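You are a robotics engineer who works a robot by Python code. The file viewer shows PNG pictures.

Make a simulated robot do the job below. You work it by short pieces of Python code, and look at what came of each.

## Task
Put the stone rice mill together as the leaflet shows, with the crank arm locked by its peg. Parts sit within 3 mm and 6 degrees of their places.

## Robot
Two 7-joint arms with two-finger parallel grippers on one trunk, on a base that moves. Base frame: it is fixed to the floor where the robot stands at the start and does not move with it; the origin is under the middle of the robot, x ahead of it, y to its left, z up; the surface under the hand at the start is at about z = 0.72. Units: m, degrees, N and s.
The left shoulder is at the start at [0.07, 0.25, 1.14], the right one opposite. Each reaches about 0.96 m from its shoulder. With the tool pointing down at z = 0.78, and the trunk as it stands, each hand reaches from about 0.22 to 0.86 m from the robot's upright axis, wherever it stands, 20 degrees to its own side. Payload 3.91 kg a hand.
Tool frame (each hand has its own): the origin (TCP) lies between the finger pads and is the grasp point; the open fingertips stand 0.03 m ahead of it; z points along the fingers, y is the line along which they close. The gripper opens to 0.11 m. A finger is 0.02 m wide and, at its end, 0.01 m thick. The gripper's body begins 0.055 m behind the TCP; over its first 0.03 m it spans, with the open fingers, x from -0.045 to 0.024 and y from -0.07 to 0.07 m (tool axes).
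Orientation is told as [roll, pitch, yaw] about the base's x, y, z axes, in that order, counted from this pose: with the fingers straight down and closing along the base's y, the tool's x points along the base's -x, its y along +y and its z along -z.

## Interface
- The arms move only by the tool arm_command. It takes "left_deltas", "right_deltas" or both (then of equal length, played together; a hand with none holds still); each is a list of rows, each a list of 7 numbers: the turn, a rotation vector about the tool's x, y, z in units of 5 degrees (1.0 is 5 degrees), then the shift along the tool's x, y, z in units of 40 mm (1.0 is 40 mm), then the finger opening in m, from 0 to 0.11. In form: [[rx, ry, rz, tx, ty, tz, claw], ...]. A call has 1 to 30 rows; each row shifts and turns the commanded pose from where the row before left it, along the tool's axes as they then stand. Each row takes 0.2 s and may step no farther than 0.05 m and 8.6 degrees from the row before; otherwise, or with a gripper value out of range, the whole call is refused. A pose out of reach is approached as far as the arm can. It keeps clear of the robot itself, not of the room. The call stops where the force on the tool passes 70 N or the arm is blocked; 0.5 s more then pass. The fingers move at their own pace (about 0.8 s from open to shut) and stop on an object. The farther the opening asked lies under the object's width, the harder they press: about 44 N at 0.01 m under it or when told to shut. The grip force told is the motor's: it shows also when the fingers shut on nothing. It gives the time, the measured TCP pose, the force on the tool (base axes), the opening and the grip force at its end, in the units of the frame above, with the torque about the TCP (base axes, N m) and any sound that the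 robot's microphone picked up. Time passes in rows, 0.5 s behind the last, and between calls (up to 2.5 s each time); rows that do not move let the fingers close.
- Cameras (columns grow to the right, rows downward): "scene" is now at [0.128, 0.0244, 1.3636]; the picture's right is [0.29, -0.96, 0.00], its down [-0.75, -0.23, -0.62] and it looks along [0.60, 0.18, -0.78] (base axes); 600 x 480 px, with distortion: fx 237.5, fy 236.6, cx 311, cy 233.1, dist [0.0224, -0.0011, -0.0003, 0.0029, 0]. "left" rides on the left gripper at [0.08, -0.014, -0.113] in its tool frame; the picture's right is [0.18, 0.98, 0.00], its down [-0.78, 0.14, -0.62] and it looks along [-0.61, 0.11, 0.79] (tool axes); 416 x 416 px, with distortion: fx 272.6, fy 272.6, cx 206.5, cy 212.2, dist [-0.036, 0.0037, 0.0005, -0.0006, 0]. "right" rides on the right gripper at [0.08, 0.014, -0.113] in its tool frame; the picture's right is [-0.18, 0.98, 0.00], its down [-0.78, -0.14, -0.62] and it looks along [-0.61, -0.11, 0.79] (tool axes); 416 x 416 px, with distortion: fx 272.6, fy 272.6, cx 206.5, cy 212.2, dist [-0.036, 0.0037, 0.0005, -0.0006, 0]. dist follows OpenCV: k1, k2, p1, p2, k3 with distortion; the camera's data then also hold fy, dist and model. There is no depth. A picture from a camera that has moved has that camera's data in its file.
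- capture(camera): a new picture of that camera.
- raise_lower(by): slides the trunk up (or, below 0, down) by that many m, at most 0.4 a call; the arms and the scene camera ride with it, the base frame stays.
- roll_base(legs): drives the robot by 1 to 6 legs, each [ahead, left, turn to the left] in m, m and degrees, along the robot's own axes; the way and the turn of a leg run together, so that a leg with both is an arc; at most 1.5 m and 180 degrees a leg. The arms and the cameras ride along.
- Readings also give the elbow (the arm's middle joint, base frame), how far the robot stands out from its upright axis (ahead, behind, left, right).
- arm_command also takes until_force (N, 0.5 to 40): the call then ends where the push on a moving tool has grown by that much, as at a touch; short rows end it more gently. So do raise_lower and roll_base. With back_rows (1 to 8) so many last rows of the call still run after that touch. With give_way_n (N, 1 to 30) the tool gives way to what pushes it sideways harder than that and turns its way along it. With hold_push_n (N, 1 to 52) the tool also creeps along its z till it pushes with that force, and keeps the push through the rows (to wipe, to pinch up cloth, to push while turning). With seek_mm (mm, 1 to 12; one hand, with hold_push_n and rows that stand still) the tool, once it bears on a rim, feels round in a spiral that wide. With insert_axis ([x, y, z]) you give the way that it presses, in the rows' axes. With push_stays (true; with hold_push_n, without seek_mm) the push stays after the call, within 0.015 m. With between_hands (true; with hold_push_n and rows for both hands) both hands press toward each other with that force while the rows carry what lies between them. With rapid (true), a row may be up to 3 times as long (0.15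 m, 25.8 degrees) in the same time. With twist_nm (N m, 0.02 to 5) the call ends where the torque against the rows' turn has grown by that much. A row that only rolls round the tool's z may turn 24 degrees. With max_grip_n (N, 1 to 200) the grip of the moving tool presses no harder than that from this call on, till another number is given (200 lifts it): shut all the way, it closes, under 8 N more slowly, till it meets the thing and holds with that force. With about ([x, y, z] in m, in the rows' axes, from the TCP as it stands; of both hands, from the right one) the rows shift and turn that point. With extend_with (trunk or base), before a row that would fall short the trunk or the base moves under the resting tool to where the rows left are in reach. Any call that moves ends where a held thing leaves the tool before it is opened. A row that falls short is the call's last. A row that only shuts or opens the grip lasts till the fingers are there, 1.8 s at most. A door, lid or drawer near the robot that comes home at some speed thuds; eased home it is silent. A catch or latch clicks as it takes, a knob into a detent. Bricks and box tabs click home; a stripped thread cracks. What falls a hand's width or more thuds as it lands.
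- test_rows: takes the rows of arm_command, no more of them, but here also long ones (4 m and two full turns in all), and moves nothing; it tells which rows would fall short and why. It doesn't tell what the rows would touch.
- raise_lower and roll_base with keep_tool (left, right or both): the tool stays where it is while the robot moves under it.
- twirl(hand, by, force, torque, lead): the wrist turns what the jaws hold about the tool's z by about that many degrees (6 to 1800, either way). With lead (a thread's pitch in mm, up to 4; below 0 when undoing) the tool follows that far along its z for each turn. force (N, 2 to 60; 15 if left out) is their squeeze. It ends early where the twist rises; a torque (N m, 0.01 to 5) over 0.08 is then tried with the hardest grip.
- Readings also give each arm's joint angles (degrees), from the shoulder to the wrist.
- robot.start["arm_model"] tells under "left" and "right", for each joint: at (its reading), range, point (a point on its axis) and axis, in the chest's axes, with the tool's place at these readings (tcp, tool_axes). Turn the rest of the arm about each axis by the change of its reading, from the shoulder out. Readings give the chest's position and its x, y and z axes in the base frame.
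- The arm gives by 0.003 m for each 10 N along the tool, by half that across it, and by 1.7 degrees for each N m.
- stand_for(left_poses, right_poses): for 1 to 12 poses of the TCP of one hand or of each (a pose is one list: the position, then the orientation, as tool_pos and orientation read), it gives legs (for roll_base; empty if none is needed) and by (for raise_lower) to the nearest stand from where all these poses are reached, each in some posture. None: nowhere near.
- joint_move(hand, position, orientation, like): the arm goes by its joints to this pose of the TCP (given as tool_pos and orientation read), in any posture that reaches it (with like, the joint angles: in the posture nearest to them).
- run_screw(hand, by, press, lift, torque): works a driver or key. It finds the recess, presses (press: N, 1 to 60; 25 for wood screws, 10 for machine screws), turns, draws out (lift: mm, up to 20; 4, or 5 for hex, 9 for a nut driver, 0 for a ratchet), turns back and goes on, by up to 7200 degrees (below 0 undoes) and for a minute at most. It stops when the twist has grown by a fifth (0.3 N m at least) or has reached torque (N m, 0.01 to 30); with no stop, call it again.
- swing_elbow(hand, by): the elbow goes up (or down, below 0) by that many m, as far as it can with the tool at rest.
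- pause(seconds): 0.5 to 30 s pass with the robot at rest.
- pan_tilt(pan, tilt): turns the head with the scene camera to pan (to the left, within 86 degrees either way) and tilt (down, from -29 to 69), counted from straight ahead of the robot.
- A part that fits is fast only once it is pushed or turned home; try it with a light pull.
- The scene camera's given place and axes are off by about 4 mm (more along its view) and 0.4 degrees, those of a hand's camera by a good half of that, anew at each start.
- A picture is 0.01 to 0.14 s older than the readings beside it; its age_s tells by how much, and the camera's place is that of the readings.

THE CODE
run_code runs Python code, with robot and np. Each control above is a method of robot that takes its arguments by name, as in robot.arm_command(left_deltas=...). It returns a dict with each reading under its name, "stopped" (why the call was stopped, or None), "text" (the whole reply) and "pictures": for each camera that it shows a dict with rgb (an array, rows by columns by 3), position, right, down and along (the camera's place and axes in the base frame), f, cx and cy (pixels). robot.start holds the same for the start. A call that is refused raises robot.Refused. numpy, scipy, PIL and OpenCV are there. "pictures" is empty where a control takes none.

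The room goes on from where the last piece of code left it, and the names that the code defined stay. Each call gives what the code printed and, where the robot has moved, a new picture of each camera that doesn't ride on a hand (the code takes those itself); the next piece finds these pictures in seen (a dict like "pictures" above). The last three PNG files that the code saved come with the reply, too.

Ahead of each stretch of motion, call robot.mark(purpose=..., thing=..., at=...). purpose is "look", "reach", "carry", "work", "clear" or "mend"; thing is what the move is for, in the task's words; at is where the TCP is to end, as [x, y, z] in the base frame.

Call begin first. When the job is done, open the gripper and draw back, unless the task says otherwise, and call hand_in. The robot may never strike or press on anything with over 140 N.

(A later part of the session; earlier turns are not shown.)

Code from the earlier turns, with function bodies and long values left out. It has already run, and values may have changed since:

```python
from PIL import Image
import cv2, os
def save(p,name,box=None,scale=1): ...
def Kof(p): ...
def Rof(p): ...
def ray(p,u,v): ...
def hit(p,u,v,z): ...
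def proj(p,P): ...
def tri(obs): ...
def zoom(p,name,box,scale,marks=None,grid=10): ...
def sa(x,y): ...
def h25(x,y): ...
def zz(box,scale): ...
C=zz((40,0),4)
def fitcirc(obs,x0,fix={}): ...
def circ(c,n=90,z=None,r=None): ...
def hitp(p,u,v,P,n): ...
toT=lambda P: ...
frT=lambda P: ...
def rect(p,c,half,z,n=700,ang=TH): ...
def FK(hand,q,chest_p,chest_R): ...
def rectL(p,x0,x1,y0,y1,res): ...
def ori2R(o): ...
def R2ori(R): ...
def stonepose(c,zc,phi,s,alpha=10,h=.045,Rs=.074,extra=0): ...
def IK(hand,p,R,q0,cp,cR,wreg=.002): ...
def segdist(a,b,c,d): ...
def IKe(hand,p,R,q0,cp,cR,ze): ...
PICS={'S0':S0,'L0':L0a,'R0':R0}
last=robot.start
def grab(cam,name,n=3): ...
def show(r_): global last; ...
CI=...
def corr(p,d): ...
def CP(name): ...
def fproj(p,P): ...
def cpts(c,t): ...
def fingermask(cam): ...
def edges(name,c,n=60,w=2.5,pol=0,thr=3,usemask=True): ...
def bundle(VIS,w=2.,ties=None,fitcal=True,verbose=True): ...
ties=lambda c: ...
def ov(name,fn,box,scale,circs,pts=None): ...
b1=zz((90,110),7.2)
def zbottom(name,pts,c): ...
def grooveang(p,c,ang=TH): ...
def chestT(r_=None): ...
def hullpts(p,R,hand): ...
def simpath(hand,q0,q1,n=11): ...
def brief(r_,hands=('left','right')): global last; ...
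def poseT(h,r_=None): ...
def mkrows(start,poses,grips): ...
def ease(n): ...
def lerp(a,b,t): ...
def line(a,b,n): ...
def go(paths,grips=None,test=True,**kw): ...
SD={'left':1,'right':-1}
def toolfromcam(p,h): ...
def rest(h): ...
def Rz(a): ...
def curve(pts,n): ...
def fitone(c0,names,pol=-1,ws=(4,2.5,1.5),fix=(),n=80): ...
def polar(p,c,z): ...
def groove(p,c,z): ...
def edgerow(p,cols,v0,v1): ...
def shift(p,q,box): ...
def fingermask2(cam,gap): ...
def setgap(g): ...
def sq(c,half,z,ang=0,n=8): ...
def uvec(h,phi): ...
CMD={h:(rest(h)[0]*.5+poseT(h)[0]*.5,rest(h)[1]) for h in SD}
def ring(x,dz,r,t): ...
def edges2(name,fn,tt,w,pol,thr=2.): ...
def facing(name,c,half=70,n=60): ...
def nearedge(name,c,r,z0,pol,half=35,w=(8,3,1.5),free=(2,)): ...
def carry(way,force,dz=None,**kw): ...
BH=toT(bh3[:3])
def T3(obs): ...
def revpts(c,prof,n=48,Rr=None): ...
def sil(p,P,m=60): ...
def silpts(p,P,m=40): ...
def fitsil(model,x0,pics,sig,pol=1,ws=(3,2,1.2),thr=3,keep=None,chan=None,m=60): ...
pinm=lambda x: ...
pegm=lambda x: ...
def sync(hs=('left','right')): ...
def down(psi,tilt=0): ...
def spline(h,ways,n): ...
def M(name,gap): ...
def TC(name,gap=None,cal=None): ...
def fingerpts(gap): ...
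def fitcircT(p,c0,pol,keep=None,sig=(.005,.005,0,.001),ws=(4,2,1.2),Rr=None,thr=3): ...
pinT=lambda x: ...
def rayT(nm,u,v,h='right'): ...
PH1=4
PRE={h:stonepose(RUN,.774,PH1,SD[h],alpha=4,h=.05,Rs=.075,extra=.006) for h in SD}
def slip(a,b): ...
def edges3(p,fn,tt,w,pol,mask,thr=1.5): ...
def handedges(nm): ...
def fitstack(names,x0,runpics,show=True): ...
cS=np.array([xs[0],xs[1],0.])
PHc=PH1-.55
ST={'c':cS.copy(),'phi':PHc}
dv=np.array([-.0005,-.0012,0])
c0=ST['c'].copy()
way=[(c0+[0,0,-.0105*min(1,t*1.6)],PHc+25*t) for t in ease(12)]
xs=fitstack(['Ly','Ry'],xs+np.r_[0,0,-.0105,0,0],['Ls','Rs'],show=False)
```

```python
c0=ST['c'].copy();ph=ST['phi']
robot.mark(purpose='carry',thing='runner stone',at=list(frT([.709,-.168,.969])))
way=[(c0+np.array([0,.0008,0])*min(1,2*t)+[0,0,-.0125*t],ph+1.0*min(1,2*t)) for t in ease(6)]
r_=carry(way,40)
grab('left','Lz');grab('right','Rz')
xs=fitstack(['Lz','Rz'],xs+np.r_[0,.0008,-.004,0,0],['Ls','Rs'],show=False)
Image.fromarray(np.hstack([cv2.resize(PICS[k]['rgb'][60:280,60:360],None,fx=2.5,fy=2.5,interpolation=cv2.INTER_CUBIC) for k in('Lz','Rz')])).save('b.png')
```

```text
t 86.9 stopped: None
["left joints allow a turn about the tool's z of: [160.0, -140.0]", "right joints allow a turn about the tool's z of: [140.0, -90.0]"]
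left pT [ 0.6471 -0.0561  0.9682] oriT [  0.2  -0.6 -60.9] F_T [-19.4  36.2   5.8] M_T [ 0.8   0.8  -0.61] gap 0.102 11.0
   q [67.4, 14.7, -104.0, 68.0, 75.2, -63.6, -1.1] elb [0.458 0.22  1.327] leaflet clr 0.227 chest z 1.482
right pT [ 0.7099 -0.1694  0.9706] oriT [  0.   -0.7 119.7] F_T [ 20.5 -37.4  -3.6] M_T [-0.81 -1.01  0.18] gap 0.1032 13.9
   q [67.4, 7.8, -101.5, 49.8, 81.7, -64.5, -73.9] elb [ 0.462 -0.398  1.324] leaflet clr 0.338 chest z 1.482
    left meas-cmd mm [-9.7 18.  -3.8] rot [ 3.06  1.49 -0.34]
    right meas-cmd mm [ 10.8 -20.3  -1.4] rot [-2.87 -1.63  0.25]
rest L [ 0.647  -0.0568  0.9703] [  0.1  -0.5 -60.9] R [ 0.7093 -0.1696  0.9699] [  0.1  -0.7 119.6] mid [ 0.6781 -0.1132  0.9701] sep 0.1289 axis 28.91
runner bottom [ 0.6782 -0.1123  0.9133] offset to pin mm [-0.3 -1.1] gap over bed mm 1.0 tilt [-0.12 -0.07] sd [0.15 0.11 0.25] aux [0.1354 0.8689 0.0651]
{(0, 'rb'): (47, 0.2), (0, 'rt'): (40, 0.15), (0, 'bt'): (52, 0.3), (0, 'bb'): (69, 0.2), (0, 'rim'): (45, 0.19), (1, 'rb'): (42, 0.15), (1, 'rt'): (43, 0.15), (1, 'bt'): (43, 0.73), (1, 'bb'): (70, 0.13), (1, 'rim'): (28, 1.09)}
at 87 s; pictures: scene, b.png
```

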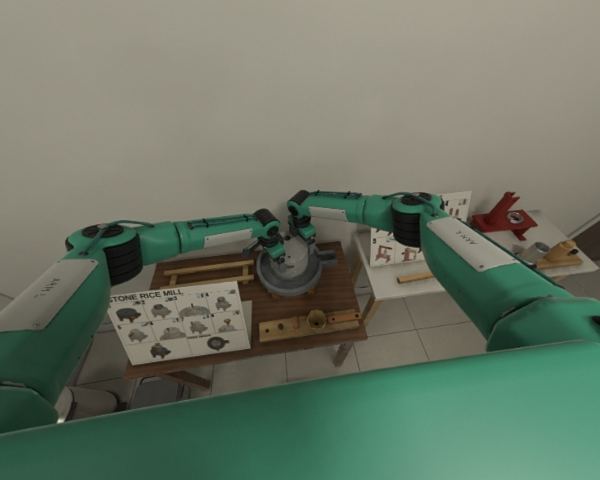

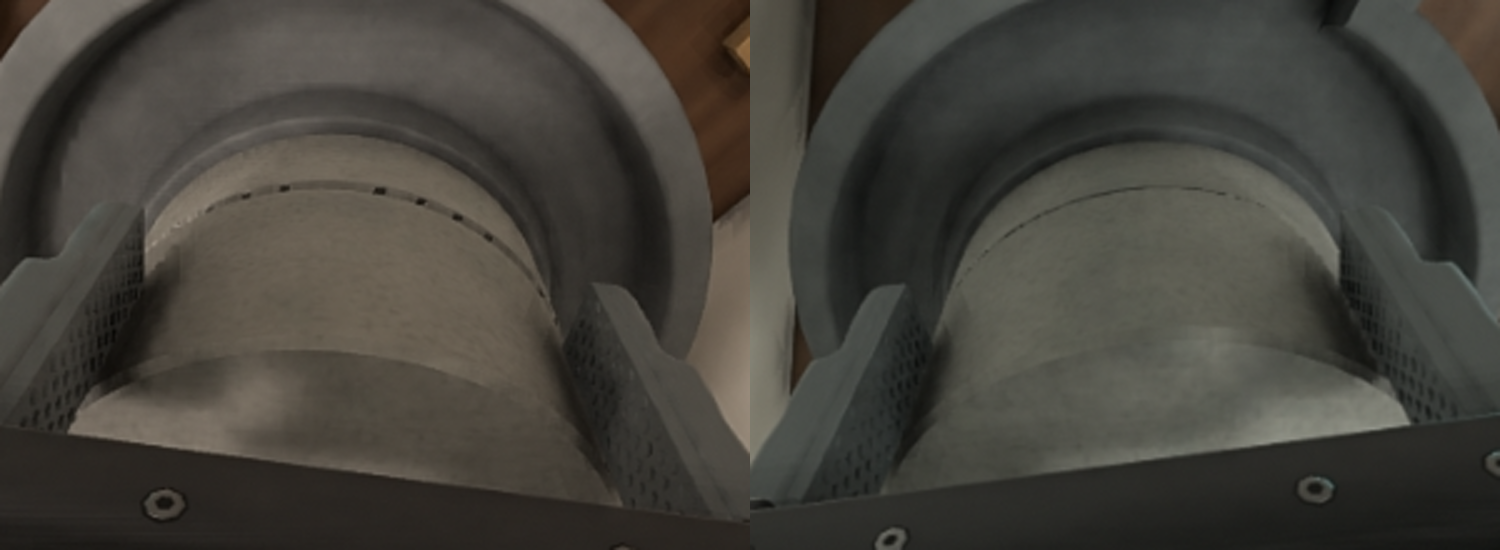

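```python
ph=ST['phi'];paths={}
for h in SD:
    p,R=CMD[h];u=uvec(h,ph)
    a=(p+u*.045,R)
    paths[h]=[lerp(CMD[h],a,t) for t in(.15,.45,.8)]
    c_=CMD[h];CMD[h]=paths[h][-1]
    if h=='left': sp=spline(h,[(p+u*.06+[0,0,.04],R),([.63,.10,1.07],down(-95,-35))],10)
    else: sp=spline(h,[(p+u*.06+[0,0,.035],R),([.63,-.27,1.035],down(100,-15)),([.53,-.32,.98],down(92,-28))],10)
    CMD[h]=c_;paths[h]+=sp[1:]
robot.mark(purpose='clear',thing='runner stone',at=list(frT([.53,-.32,.98])))
go(paths,{'left':.11,'right':[.11]*6+[.09,.07,.06]})
sync()
LA_=grab('left','LA');RA=grab('right','RA');SA=grab('scene','SA')
save(LA_,'a.png',None,2.5);save(RA,'b.png',None,2.5);zoom(SA,'c.png',(230,200,420,360),6)
```

```text
Traceback (most recent call last):
  File "code58", line 12, in <module>
    go(paths,{'left':.11,'right':[.11]*6+[.09,.07,.06]})
    ~~^^^^^^^^^^^^^^^^^^^^^^^^^^^^^^^^^^^^^^^^^^^^^^^^^^
  File "code15", line 29, in go
    r_=robot.arm_command(**args,**kw);brief(r_,list(paths))
Refused: row 10 steps farther than a row can; nothing moved
at 87 s; pictures: scene
```

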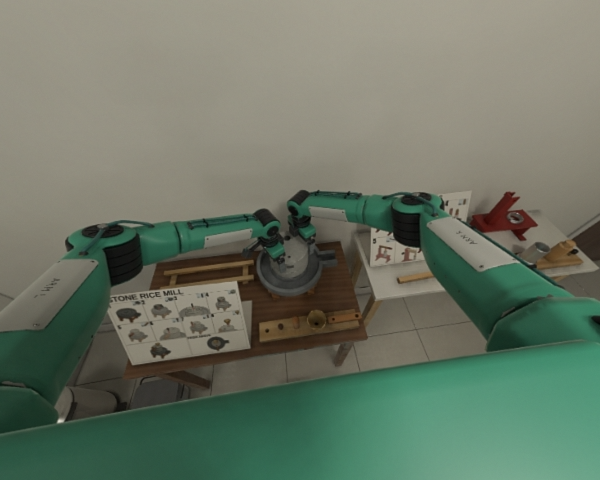

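```python
ph=ST['phi'];paths={}
for h in SD:
    p,R=CMD[h];u=uvec(h,ph)
    a=(p+u*.045,R)
    paths[h]=[lerp(CMD[h],a,t) for t in(.15,.45,.8)]
    c_=CMD[h];CMD[h]=paths[h][-1]
    if h=='left': sp=spline(h,[(p+u*.06+[0,0,.04],R),([.63,.10,1.07],down(-95,-35))],13)
    else: sp=spline(h,[(p+u*.06+[0,0,.035],R),([.63,-.27,1.035],down(100,-15)),([.53,-.32,.98],down(92,-28))],13)
    CMD[h]=c_;paths[h]+=sp[1:]
print(paths['right'][-1][1][:,2],paths['left'][-1][1][:,2])
robot.mark(purpose='clear',thing='runner stone',at=list(frT([.53,-.32,.98])))
go(paths,{'left':.11,'right':[.11]*8+[.09,.07,.06]})
sync()
LA_=grab('left','LA');RA=grab('right','RA');SA=grab('scene','SA')
save(LA_,'a.png',None,2.5);save(RA,'b.png',None,2.5);zoom(SA,'c.png',(230,200,420,360),6)
```

```text
[-0.0164  0.4692 -0.8829] [-0.05   -0.5714 -0.8192]
t 90.4 stopped: None
["left joints allow a turn about the tool's z of: [100.0, -270.0]", "right joints allow a turn about the tool's z of: [230.0, -110.0]"]
left pT [0.6224 0.1025 1.0703] oriT [  0.1 -34.8 -94.6] F_T [-1.   0.7 -0.6] M_T [-0.01 -0.02  0.01] gap 0.1101 0.1
   q [63.5, 48.0, -88.6, 85.6, 107.8, -53.6, -70.8] elb [0.351 0.422 1.358] leaflet clr 0.255 chest z 1.483
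right pT [ 0.5316 -0.3207  0.9806] oriT [  0.  -28.   92.3] F_T [ 0.5 -0.5  0.4] M_T [ 0.03 -0.04 -0.04] gap 0.0596 0.1
   q [55.9, 49.8, -94.2, 94.3, 89.5, -43.6, -56.8] elb [ 0.317 -0.654  1.328] leaflet clr 0.51 chest z 1.483
    left meas-cmd mm [-7.6  2.5  0.3] rot [ 0.19 -0.1   0.46]
    right meas-cmd mm [ 1.6 -0.7  0.6] rot [0.  0.  0.3]
at 90 s; pictures: scene, a.png, b.png, c.png
```

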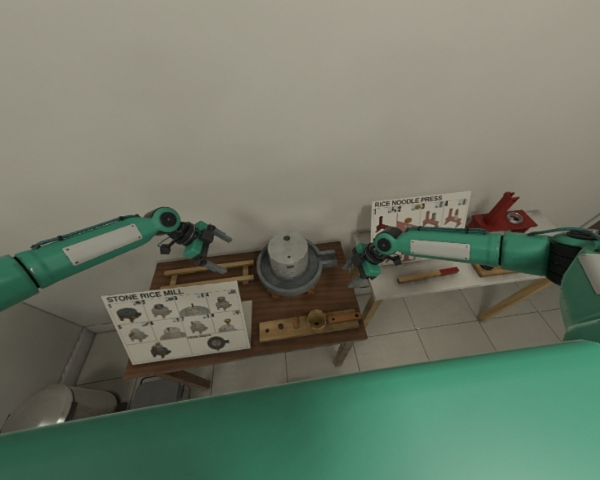

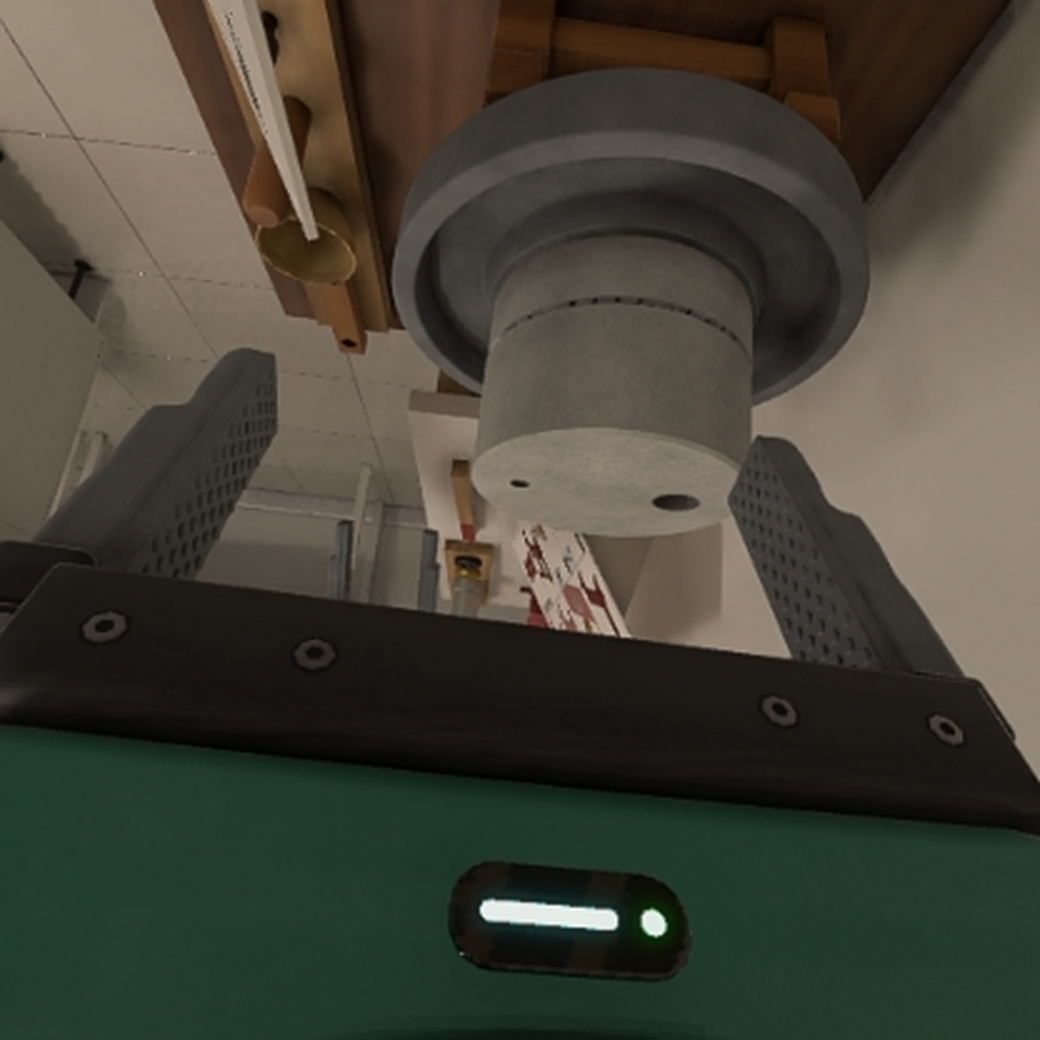

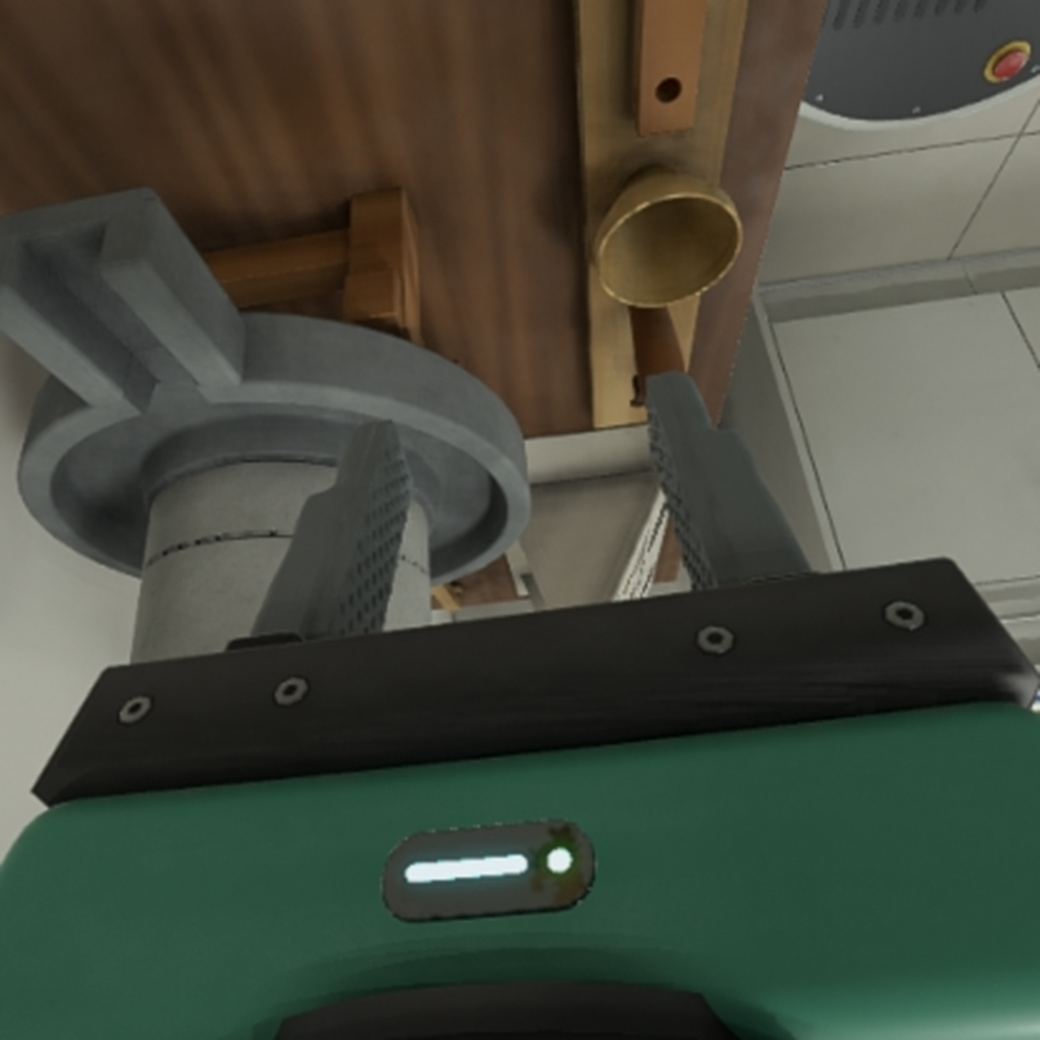

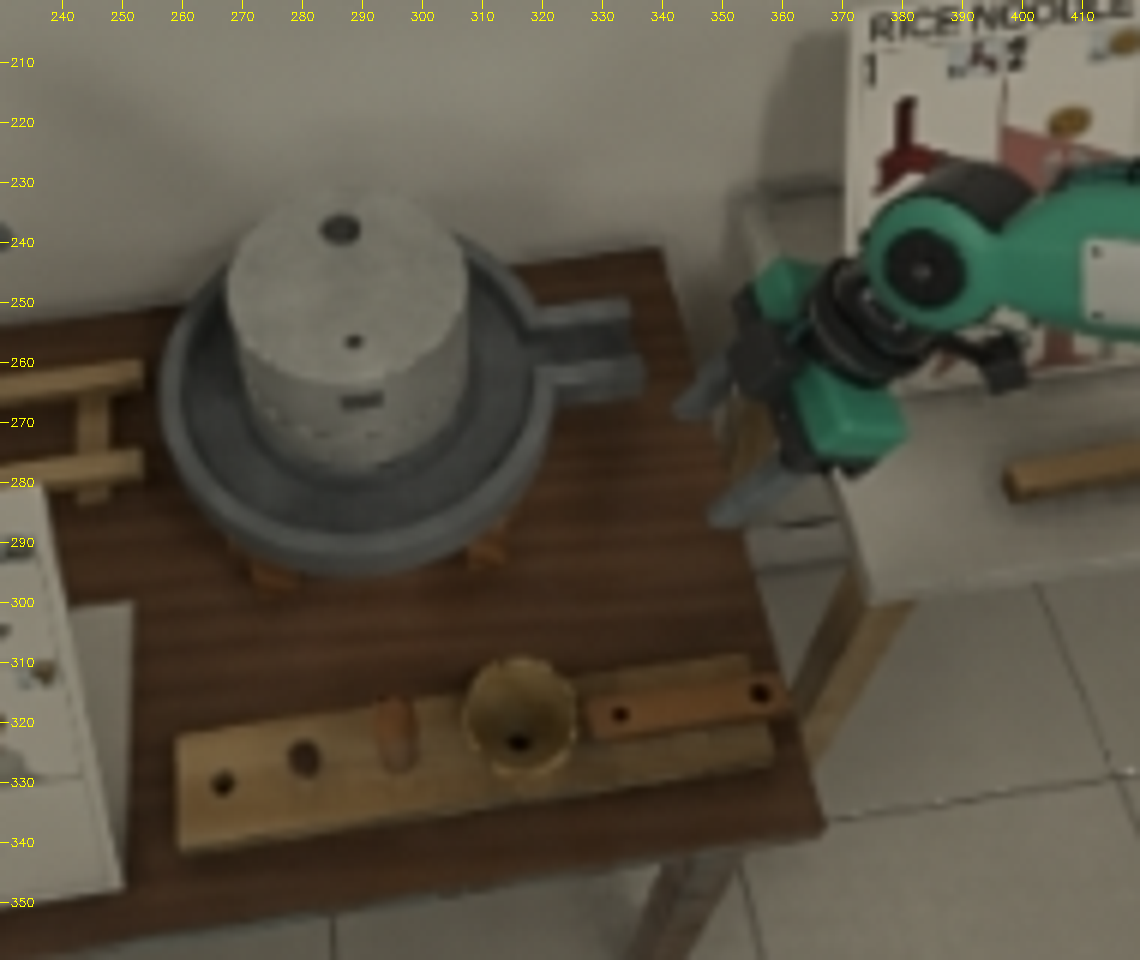

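```python
sA=zz((230,200),6)
print('other table corner',T3([('R0',*C(78,497)),('SA',*sA(868,603)),('S0',462.5,265)]),T3([('LA',*h25(411,409)),('SA',*sA(868,603))]))
setgap(.11)
rt,*_=fitone(np.r_[frT([.678,-.112,.979]),.075],['LA','SA'],pol=0,fix=(3,));print('runner top',toT(rt[:3]),_)
fh,*_=fitone(np.r_[frT([.717,-.112,.981]),.0127],['LA','SA'],pol=1,n=24,fix=(2,));print('feed',toT(fh[:3]),fh[3],_)
gh,*_=fitone(np.r_[frT([.631,-.112,.981]),.005],['LA','SA'],pol=1,n=24,fix=(2,));print('pegh',toT(gh[:3]),gh[3],_)
for k in('LA','SA'):
    f_,*_=fitone(fh,[k],pol=1,n=24,fix=(2,3));g_,*_=fitone(gh,[k],pol=1,n=24,fix=(2,3));v=toT(f_[:3]-g_[:3]);print(k,toT(f_[:3]),toT(g_[:3]),np.degrees(np.arctan2(v[1],v[0])))
a1,*_=fitone(CI['ah1'],['RA','R0','R1','SA'],pol=1,n=24);a2_,*_=fitone(CI['ah2'],['LA','R0','R1','SA'],pol=1,n=24);print(toT(a1[:3]),a1[3],toT(a2_[:3]),a2_[3])
def rectT(nm,c,hd,hl,z,res):
    p=CP(nm);D,Lq=np.meshgrid(np.arange(hd,-hd,-res),np.arange(hl,-hl,-res),indexing='ij')
    uv=fproj(p,frT(np.c_[c[0]+D.ravel(),c[1]+Lq.ravel(),np.full(D.size,z)])).astype(np.float32).reshape(*D.shape,2)
    im=cv2.remap(p['rgb'],uv[...,0],uv[...,1],cv2.INTER_CUBIC)
    for l_ in np.arange(np.ceil((c[1]-hl)*100)/100,c[1]+hl,.01):
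        x=int((c[1]+hl-l_)/res);cv2.line(im,(x,0),(x,8),(255,255,0),1);cv2.putText(im,f'{l_:.2f}',(x-18,20),0,.35,(255,255,0),1)
    for d_ in np.arange(np.ceil((c[0]-hd)*100)/100,c[0]+hd,.01):
        y=int((c[0]+hd-d_)/res);cv2.line(im,(0,y),(8,y),(255,255,0),1);cv2.putText(im,f'{d_:.2f}',(10,y+4),0,.35,(255,255,0),1)
    return im
Image.fromarray(np.vstack([rectT(k,(.459,-.30),.028,.09,a1[2],.000125) for k in('R0','R1','RA')])).save('a.png')
zoom(CP('RA'),'b.png',(225,0,310,135),8)
```

```text
other table corner (array([ 0.5118, -0.4465,  0.7536]), [0.0024, 0.0023, 0.0017]) (array([ 0.5102, -0.4396,  0.7769]), [0.007, 0.007])
runner top [ 0.6785 -0.112   0.9793] [113, np.float64(0.3480942734813875)]
feed [ 0.7162 -0.1114  0.981 ] 0.01239455243533294 [48, np.float64(0.09785889398192593)]
pegh [ 0.6303 -0.1124  0.981 ] 0.004889804706264129 [48, np.float64(0.15298041099661047)]
LA [ 0.7164 -0.1116  0.981 ] [ 0.6307 -0.1125  0.981 ] 0.6115886221951601
SA [ 0.7152 -0.1112  0.981 ] [ 0.6292 -0.1122  0.981 ] 0.6177860165455844
[ 0.4588 -0.2573  0.7619] 0.005220499963457784 [ 0.4595 -0.3504  0.7639] 0.006974243013767369
at 90 s; pictures: a.png, b.png
```

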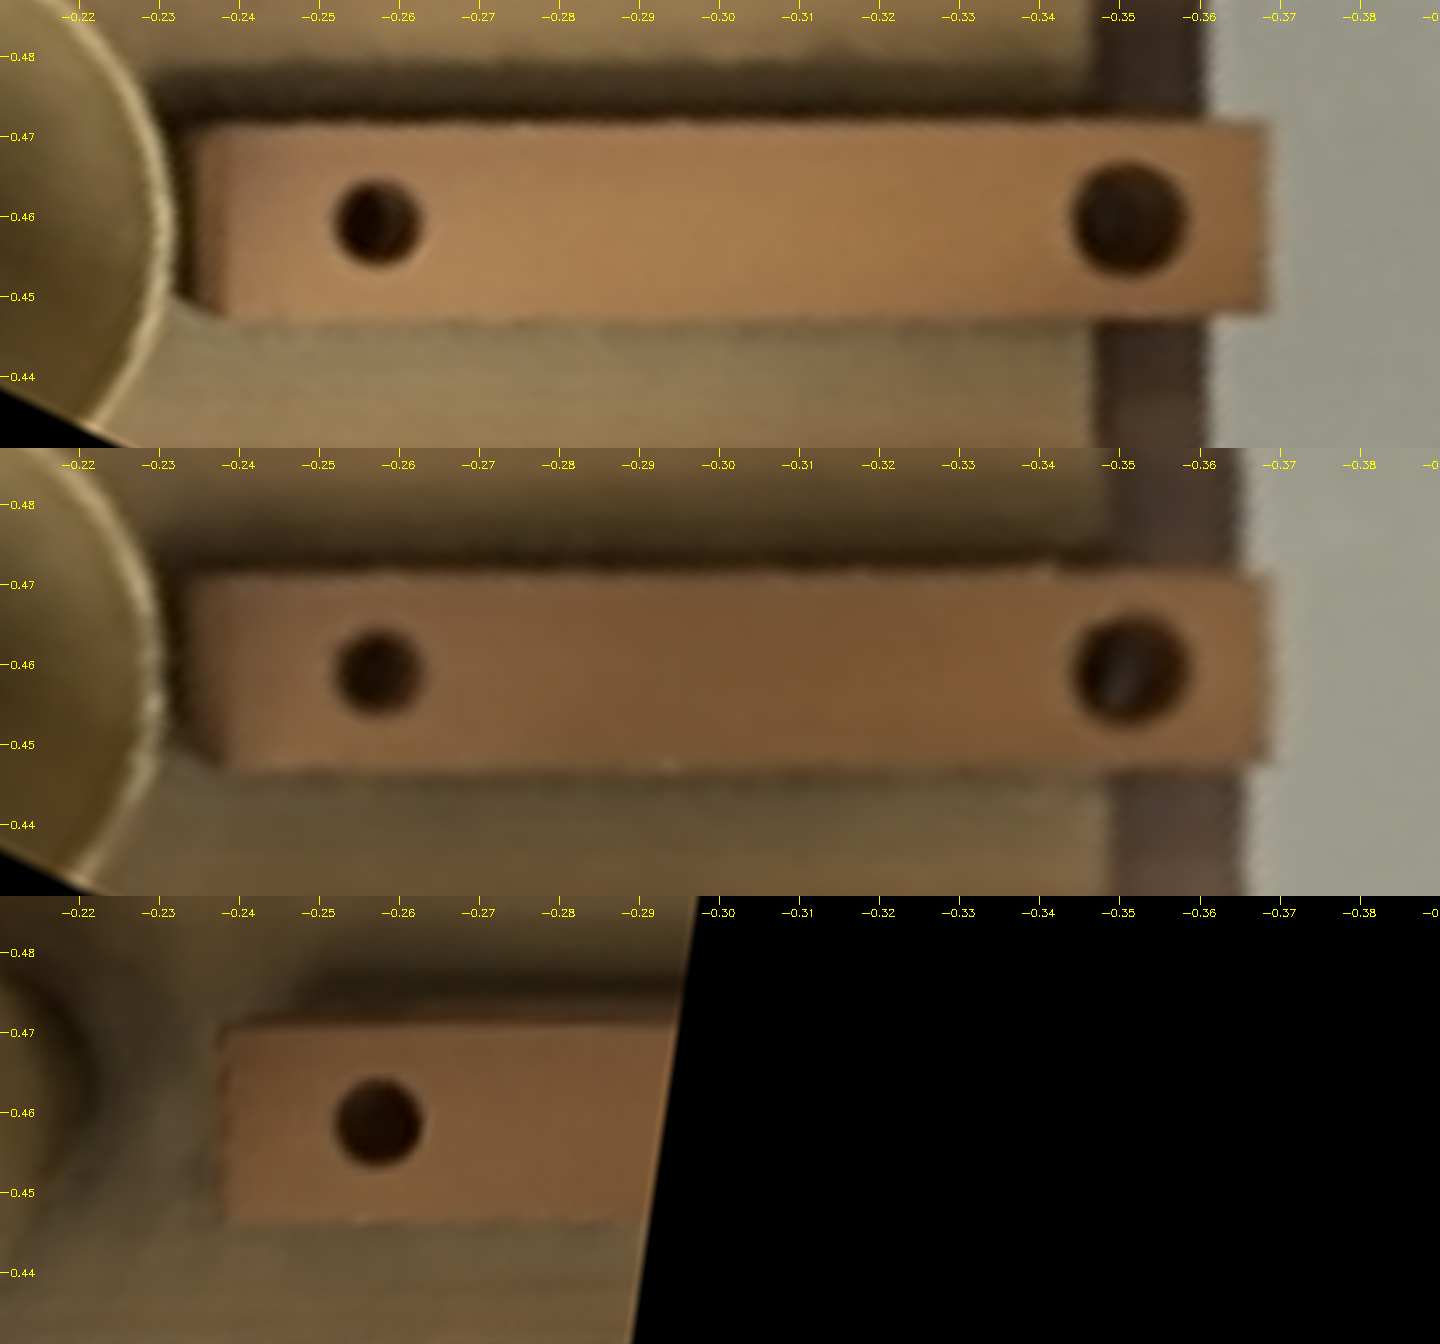

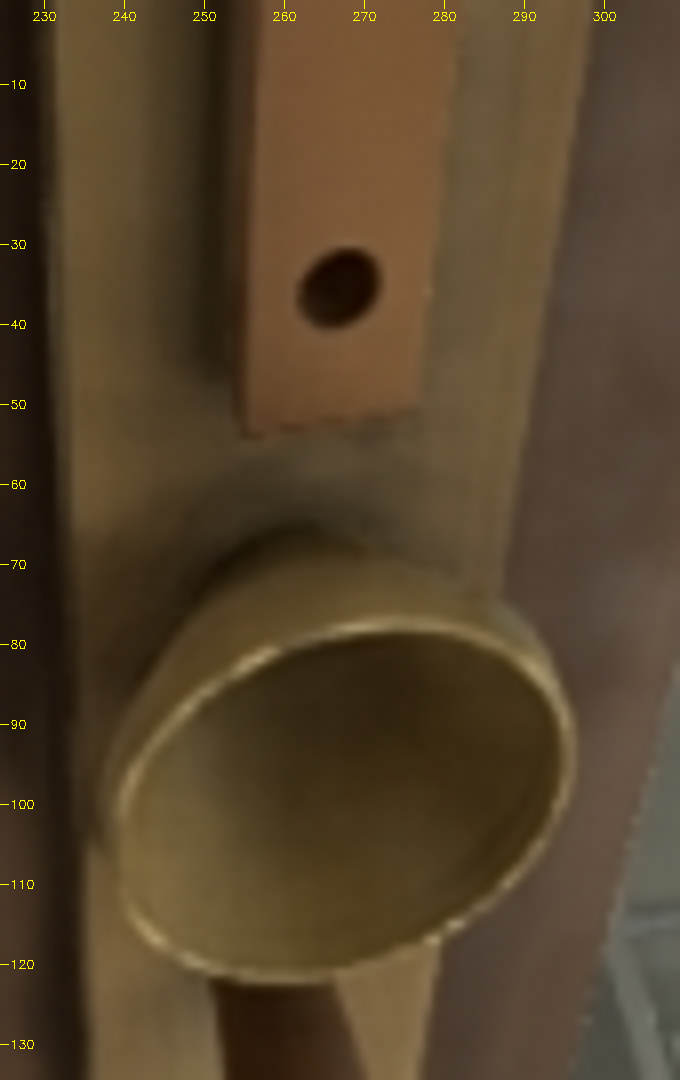

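```python
Rc=down(90.4,-33)
tip=np.array([.4594,-.3123,.7495]);G=tip-.03*Rc[:,2]
robot.mark(purpose='reach',thing='crank arm',at=list(frT(G)))
go({'right':spline('right',[(G+[.01,-.008,.10],Rc),(G+[0,-.004,.04],Rc)],8)},{'right':.052})
RB=grab('right','RB');pr=rest('right');print(pr[0],R2ori(pr[1]))
setgap(.052)
a1b,*_=fitone(a1,['RB'],pol=1,n=24,fix=(2,3));print('ah1',toT(a1b[:3]),_)
Image.fromarray(rectT('RB',(.459,-.30),.04,.09,a1[2],.000125)).save('a.png')
save(RB,'b.png',None,2.5)
```

```text
t 92.5 stopped: None
["right joints allow a turn about the tool's z of: [290.0, -90.0]"]
right pT [ 0.46   -0.3339  0.8139] oriT [ -0.3 -33.1  90.7] F_T [-1.1  0.1 -1.1] M_T [-0.01 -0.04 -0.01] gap 0.0517 0.0
   q [36.8, 43.5, -91.7, 76.5, 101.4, -29.3, -81.5] elb [ 0.274 -0.622  1.236] leaflet clr 0.519 chest z 1.481
    right meas-cmd mm [ 0.5 -1.3 -0.8] rot [ 0.1  -0.25  0.14]
[ 0.4595 -0.3338  0.8134] [ -0.1222 -33.0766  90.6603]
ah1 [ 0.4572 -0.2583  0.7619] [24, np.float64(0.09406258731823193)]
at 92 s; pictures: scene, a.png, b.png
```

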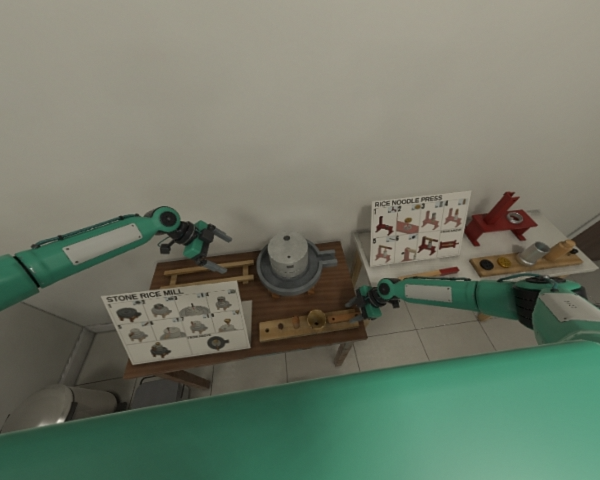

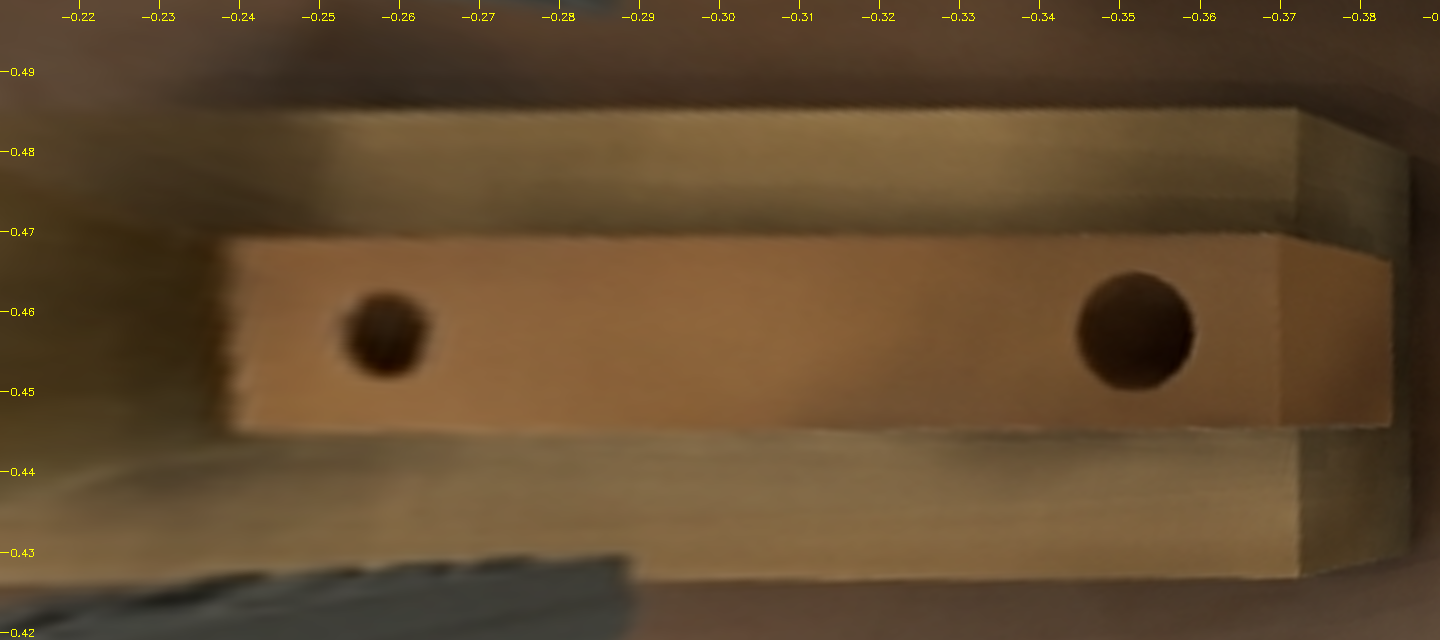

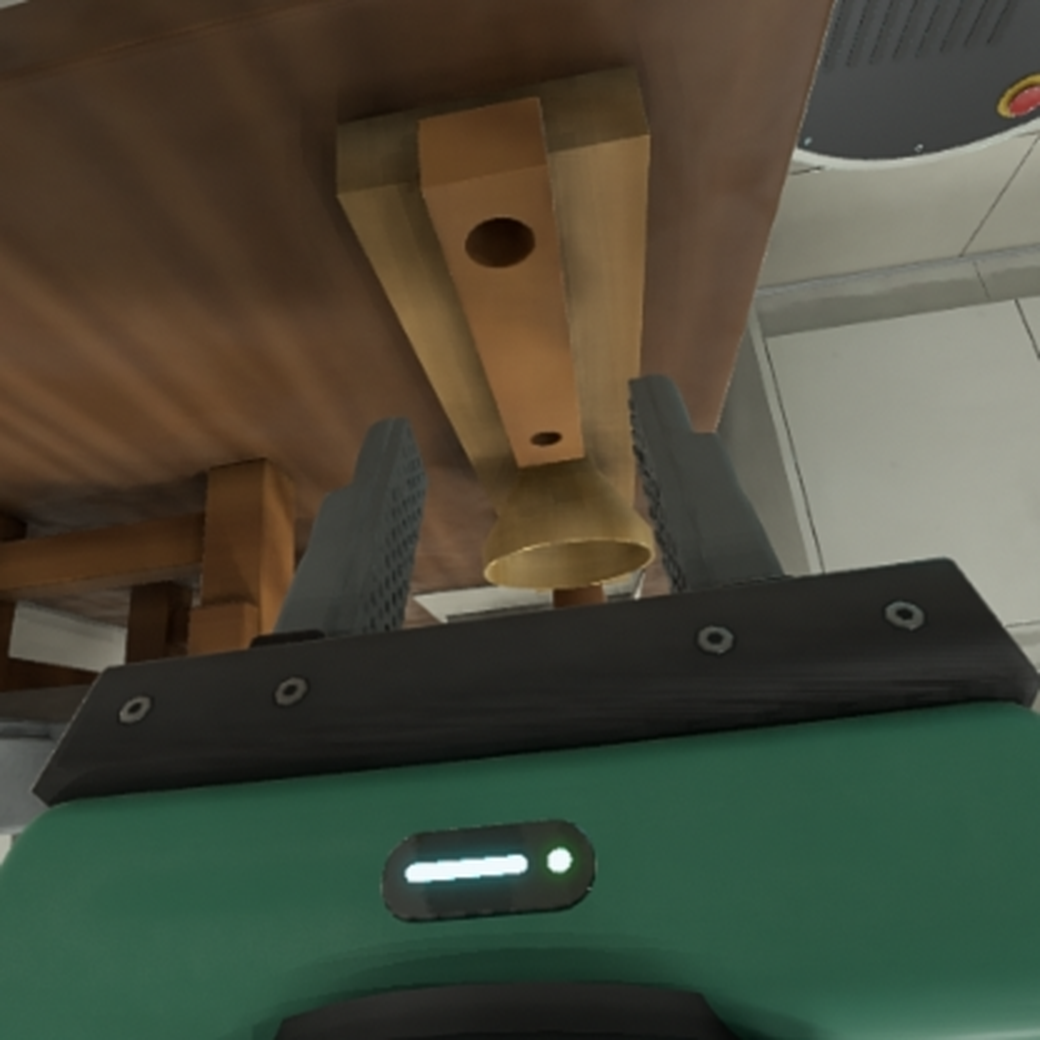

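```python
p0=CMD['right'][0];G2=p0+np.array([-.0027,.0043,-.0385]);Rc2=down(90.0,-33)
robot.mark(purpose='reach',thing='crank arm',at=list(frT(G2)))
go({'right':line(CMD['right'],(G2,Rc2),4)+[(G2,Rc2)]*3},{'right':[.05,.046,.04,.036,0,0,0]})
RC=grab('right','RC');pg=rest('right');print(pg[0],R2ori(pg[1]))
zoom(RC,'a.png',(110,60,330,260),5)
if .02<last['right_finger_gap']<.027 and np.linalg.norm(last['right_ft_force'])<8:
    def tp(t,psi):
        R=down(psi,-33);return (np.array(t)-.03*R[:,2],R)
    t0=G2+.03*Rc2[:,2]
    way=[tp(t0+[0,-.002,.05],90),tp([.46,-.285,.90],70),tp([.47,-.185,.948],30),tp([.497,-.118,t0[2]+.2035],3),tp([.5135,-.1137,t0[2]+.2035],.4)]
    robot.mark(purpose='carry',thing='crank arm',at=list(frT(way[-1][0])))
    go({'right':spline('right',way,20)})
    RD=grab('right','RD');LD=grab('left','LD');SD_=grab('scene','SD');print(rest('right')[0],R2ori(rest('right')[1]))
    zoom(RD,'b.png',(150,150,290,255),9);zoom(LD,'c.png',(100,130,260,240),8)
```

```text
t 94.5 stopped: None
["right joints allow a turn about the tool's z of: [290.0, -80.0]"]
right pT [ 0.4573 -0.3294  0.7751] oriT [  0.1 -33.2  89.9] F_T [ 0.1 -0.1  0.4] M_T [ 0.02 -0.01  0.  ] gap 0.0236 44.2
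   q [32.8, 39.0, -88.5, 68.5, 104.6, -29.7, -88.1] elb [ 0.268 -0.597  1.209] leaflet clr 0.516 chest z 1.481
    right meas-cmd mm [ 0.5 -1.1 -1.1] rot [ 0.2   0.08 -0.05]
[ 0.4569 -0.3287  0.7752] [  0.1628 -33.1604  90.0991]
t 99.7 stopped: None
["right joints allow a turn about the tool's z of: [110.0, -310.0]"]
right pT [ 0.4959 -0.1146  0.9801] oriT [ -0.3 -33.4   0.9] F_T [0.9 0.2 0.1] M_T [-0.03  0.02  0.01] gap 0.0236 44.3
   q [18.0, 15.1, -63.1, 102.8, -7.0, -82.1, 63.9] elb [ 0.222 -0.447  1.113] leaflet clr 0.298 chest z 1.482
    right meas-cmd mm [-1.3 -0.8  0.4] rot [-0.25 -0.4   0.34]
[ 0.4963 -0.1135  0.9796] [ -0.1025 -33.3145   0.7945]
at 100 s; pictures: scene, a.png, b.png, c.png
```

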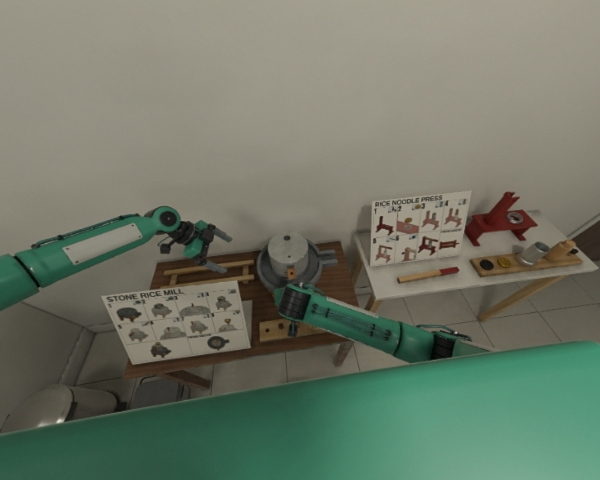

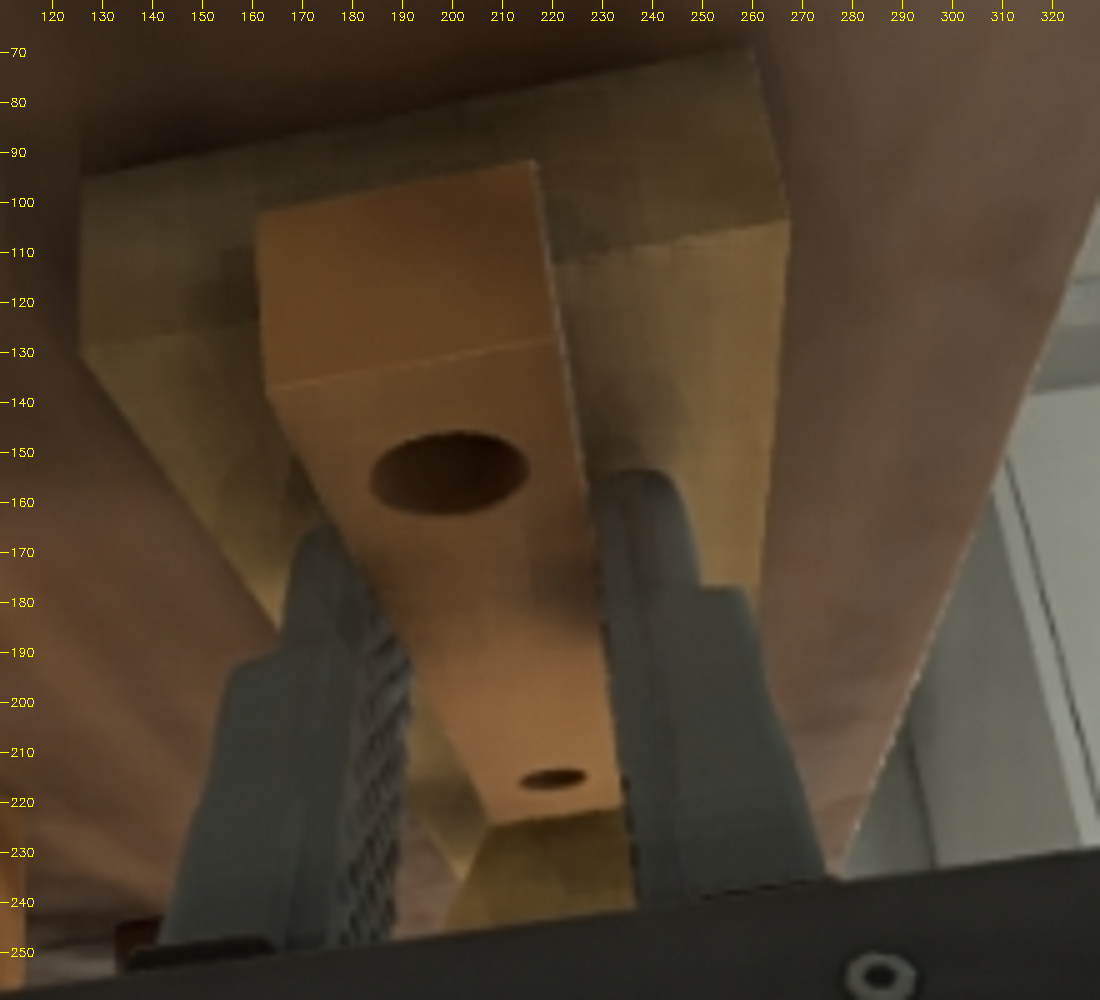

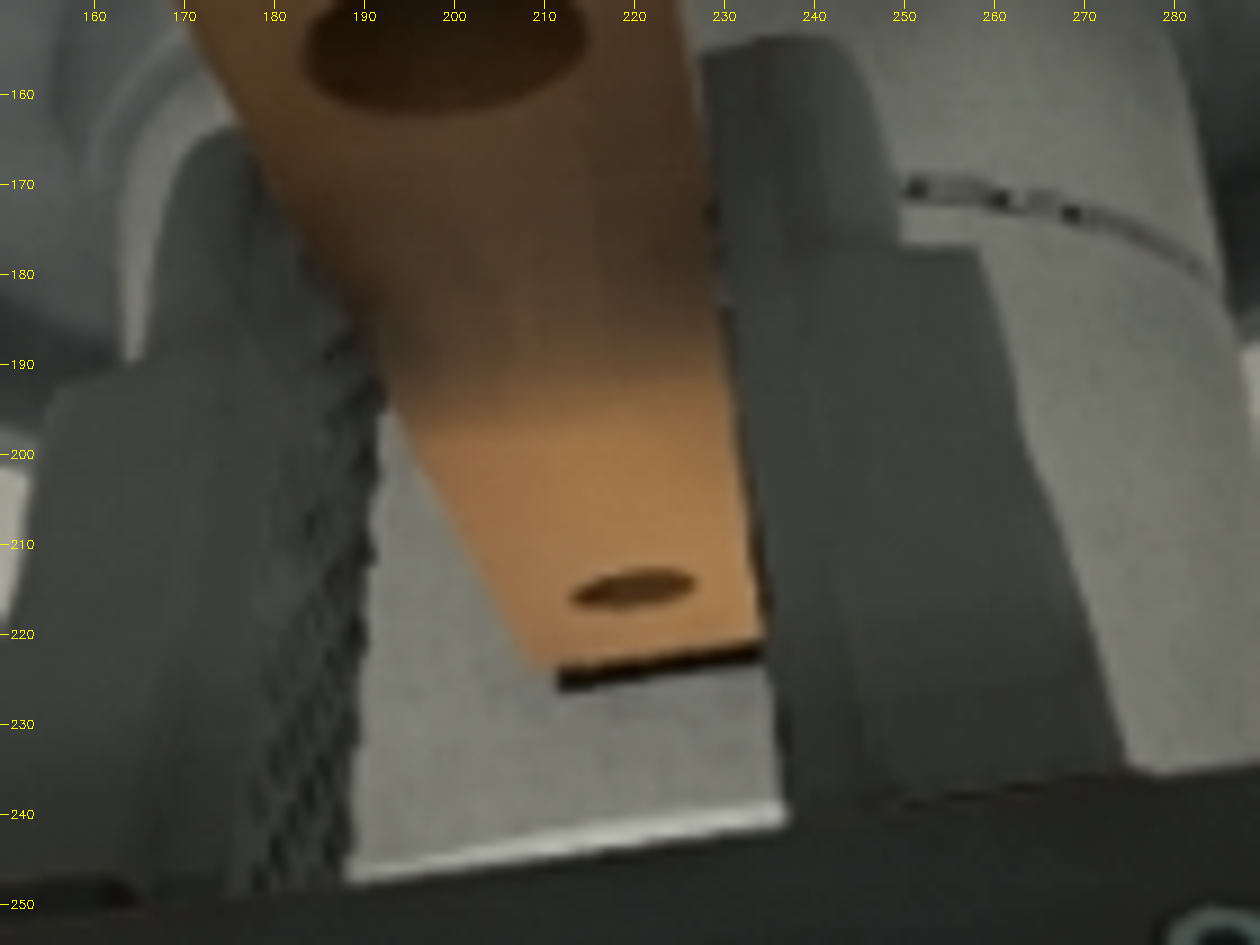

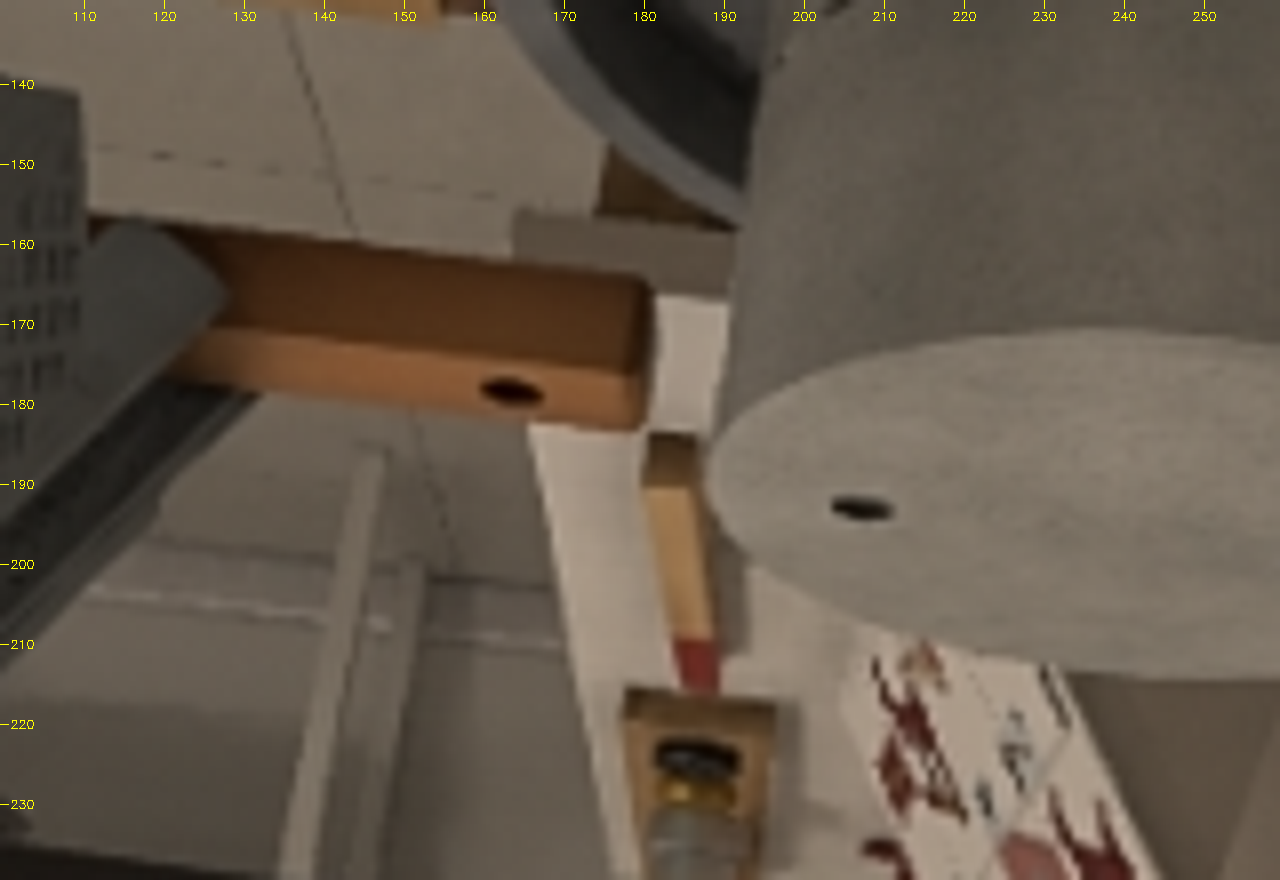

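```python
def hitd(nm,u,v,d_):
    o,dr=ray(CP(nm),u,v);o=toT(o);dr=toT(dr);return o+dr*(d_-o[0])/dr[0]
def hitl(nm,u,v,l_):
    o,dr=ray(CP(nm),u,v);o=toT(o);dr=toT(dr);return o+dr*(l_-o[1])/dr[1]
zD=zz((150,150),9);zL=zz((100,130),8);zC=zz((110,60),5)
X,e=tri([(CP('RD'),*zD(633,588)),(CP('LD'),*zL(511,391))]);print('ah1',toT(X),e)
print('ah1 at pick',toT(hit(CP('RC'),*zC(553,779),.7619)),'ah2',toT(hit(CP('RC'),*zC(449,473),.7619)),'end bottom/top',hitd('RC',0,0,0)*0)
dA=toT(X)[0]
for q in[(525,670),(764,636)]: print('arm top front',hitd('RD',*zD(*q),dA+.019))
for q in[(557,692),(764,663)]: print('socket top',hitd('RD',*zD(*q),.6044))
print('runner top edge',hitd('RD',*zD(640,826),.6033))
for q in[(632,275),(632,373),(200,232),(200,330),(655,300)]:print('L side',hitl('LD',*zL(*q),-.1016))
# socket size from the earlier side view of the runner on its rails
def hitcyl(nm,u,v,c,R=.075):
    o,dr=ray(CP(nm),u,v);o=toT(o);dr=toT(dr);a=dr[:2]@dr[:2];b=2*dr[:2]@(o[:2]-c[:2]);cc=(o[:2]-c[:2])@(o[:2]-c[:2])-R*R
    P=o+dr*(-b-np.sqrt(b*b-4*a*cc))/(2*a);return np.degrees(np.arctan2(P[1]-c[1],P[0]-c[0])).round(1),P[2].round(4)
print([hitcyl('L1',*b1(*q),np.array([.7398,.1435])) for q in[(359,253),(445,283),(372,228),(456,259)]],hitcyl('L1',*b1(400,286),np.array([.7398,.1435])))
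print([hitcyl('SA',*sA(*q),np.array([.677,-.1118])) for q in[(341,396),(382,393),(342,409),(383,406),(360,383)]])
```

```text
ah1 [ 0.5689 -0.1137  0.9659] [0.0012, 0.0012]
ah1 at pick [ 0.4568 -0.2598  0.7619] ah2 [ 0.4572 -0.3532  0.7619] end bottom/top [ 0. -0.  0.]
arm top front [ 0.5879 -0.1254  0.9653]
arm top front [ 0.5879 -0.1024  0.9651]
socket top [ 0.6044 -0.1241  0.9633]
socket top [ 0.6044 -0.1028  0.9631]
runner top edge [ 0.6033 -0.1172  0.9784]
L side [ 0.5878 -0.1016  0.9487]
L side [ 0.5903 -0.1016  0.9665]
L side [ 0.5155 -0.1016  0.9507]
L side [ 0.519  -0.1016  0.9684]
L side [ 0.5922 -0.1016  0.9527]
[(np.float64(164.4), np.float64(0.798)), (np.float64(145.3), np.float64(0.799)), (np.float64(164.1), np.float64(0.7806)), (np.float64(144.9), np.float64(0.7822))] (np.float64(153.7), np.float64(0.8112))
[(np.float64(171.8), np.float64(0.9638)), (np.float64(-169.4), np.float64(0.9606)), (np.float64(171.4), np.float64(0.9483)), (np.float64(-169.5), np.float64(0.9452)), (np.float64(-178.8), np.float64(0.9772))]
at 100 s; pictures: none, as the robot has not moved
```

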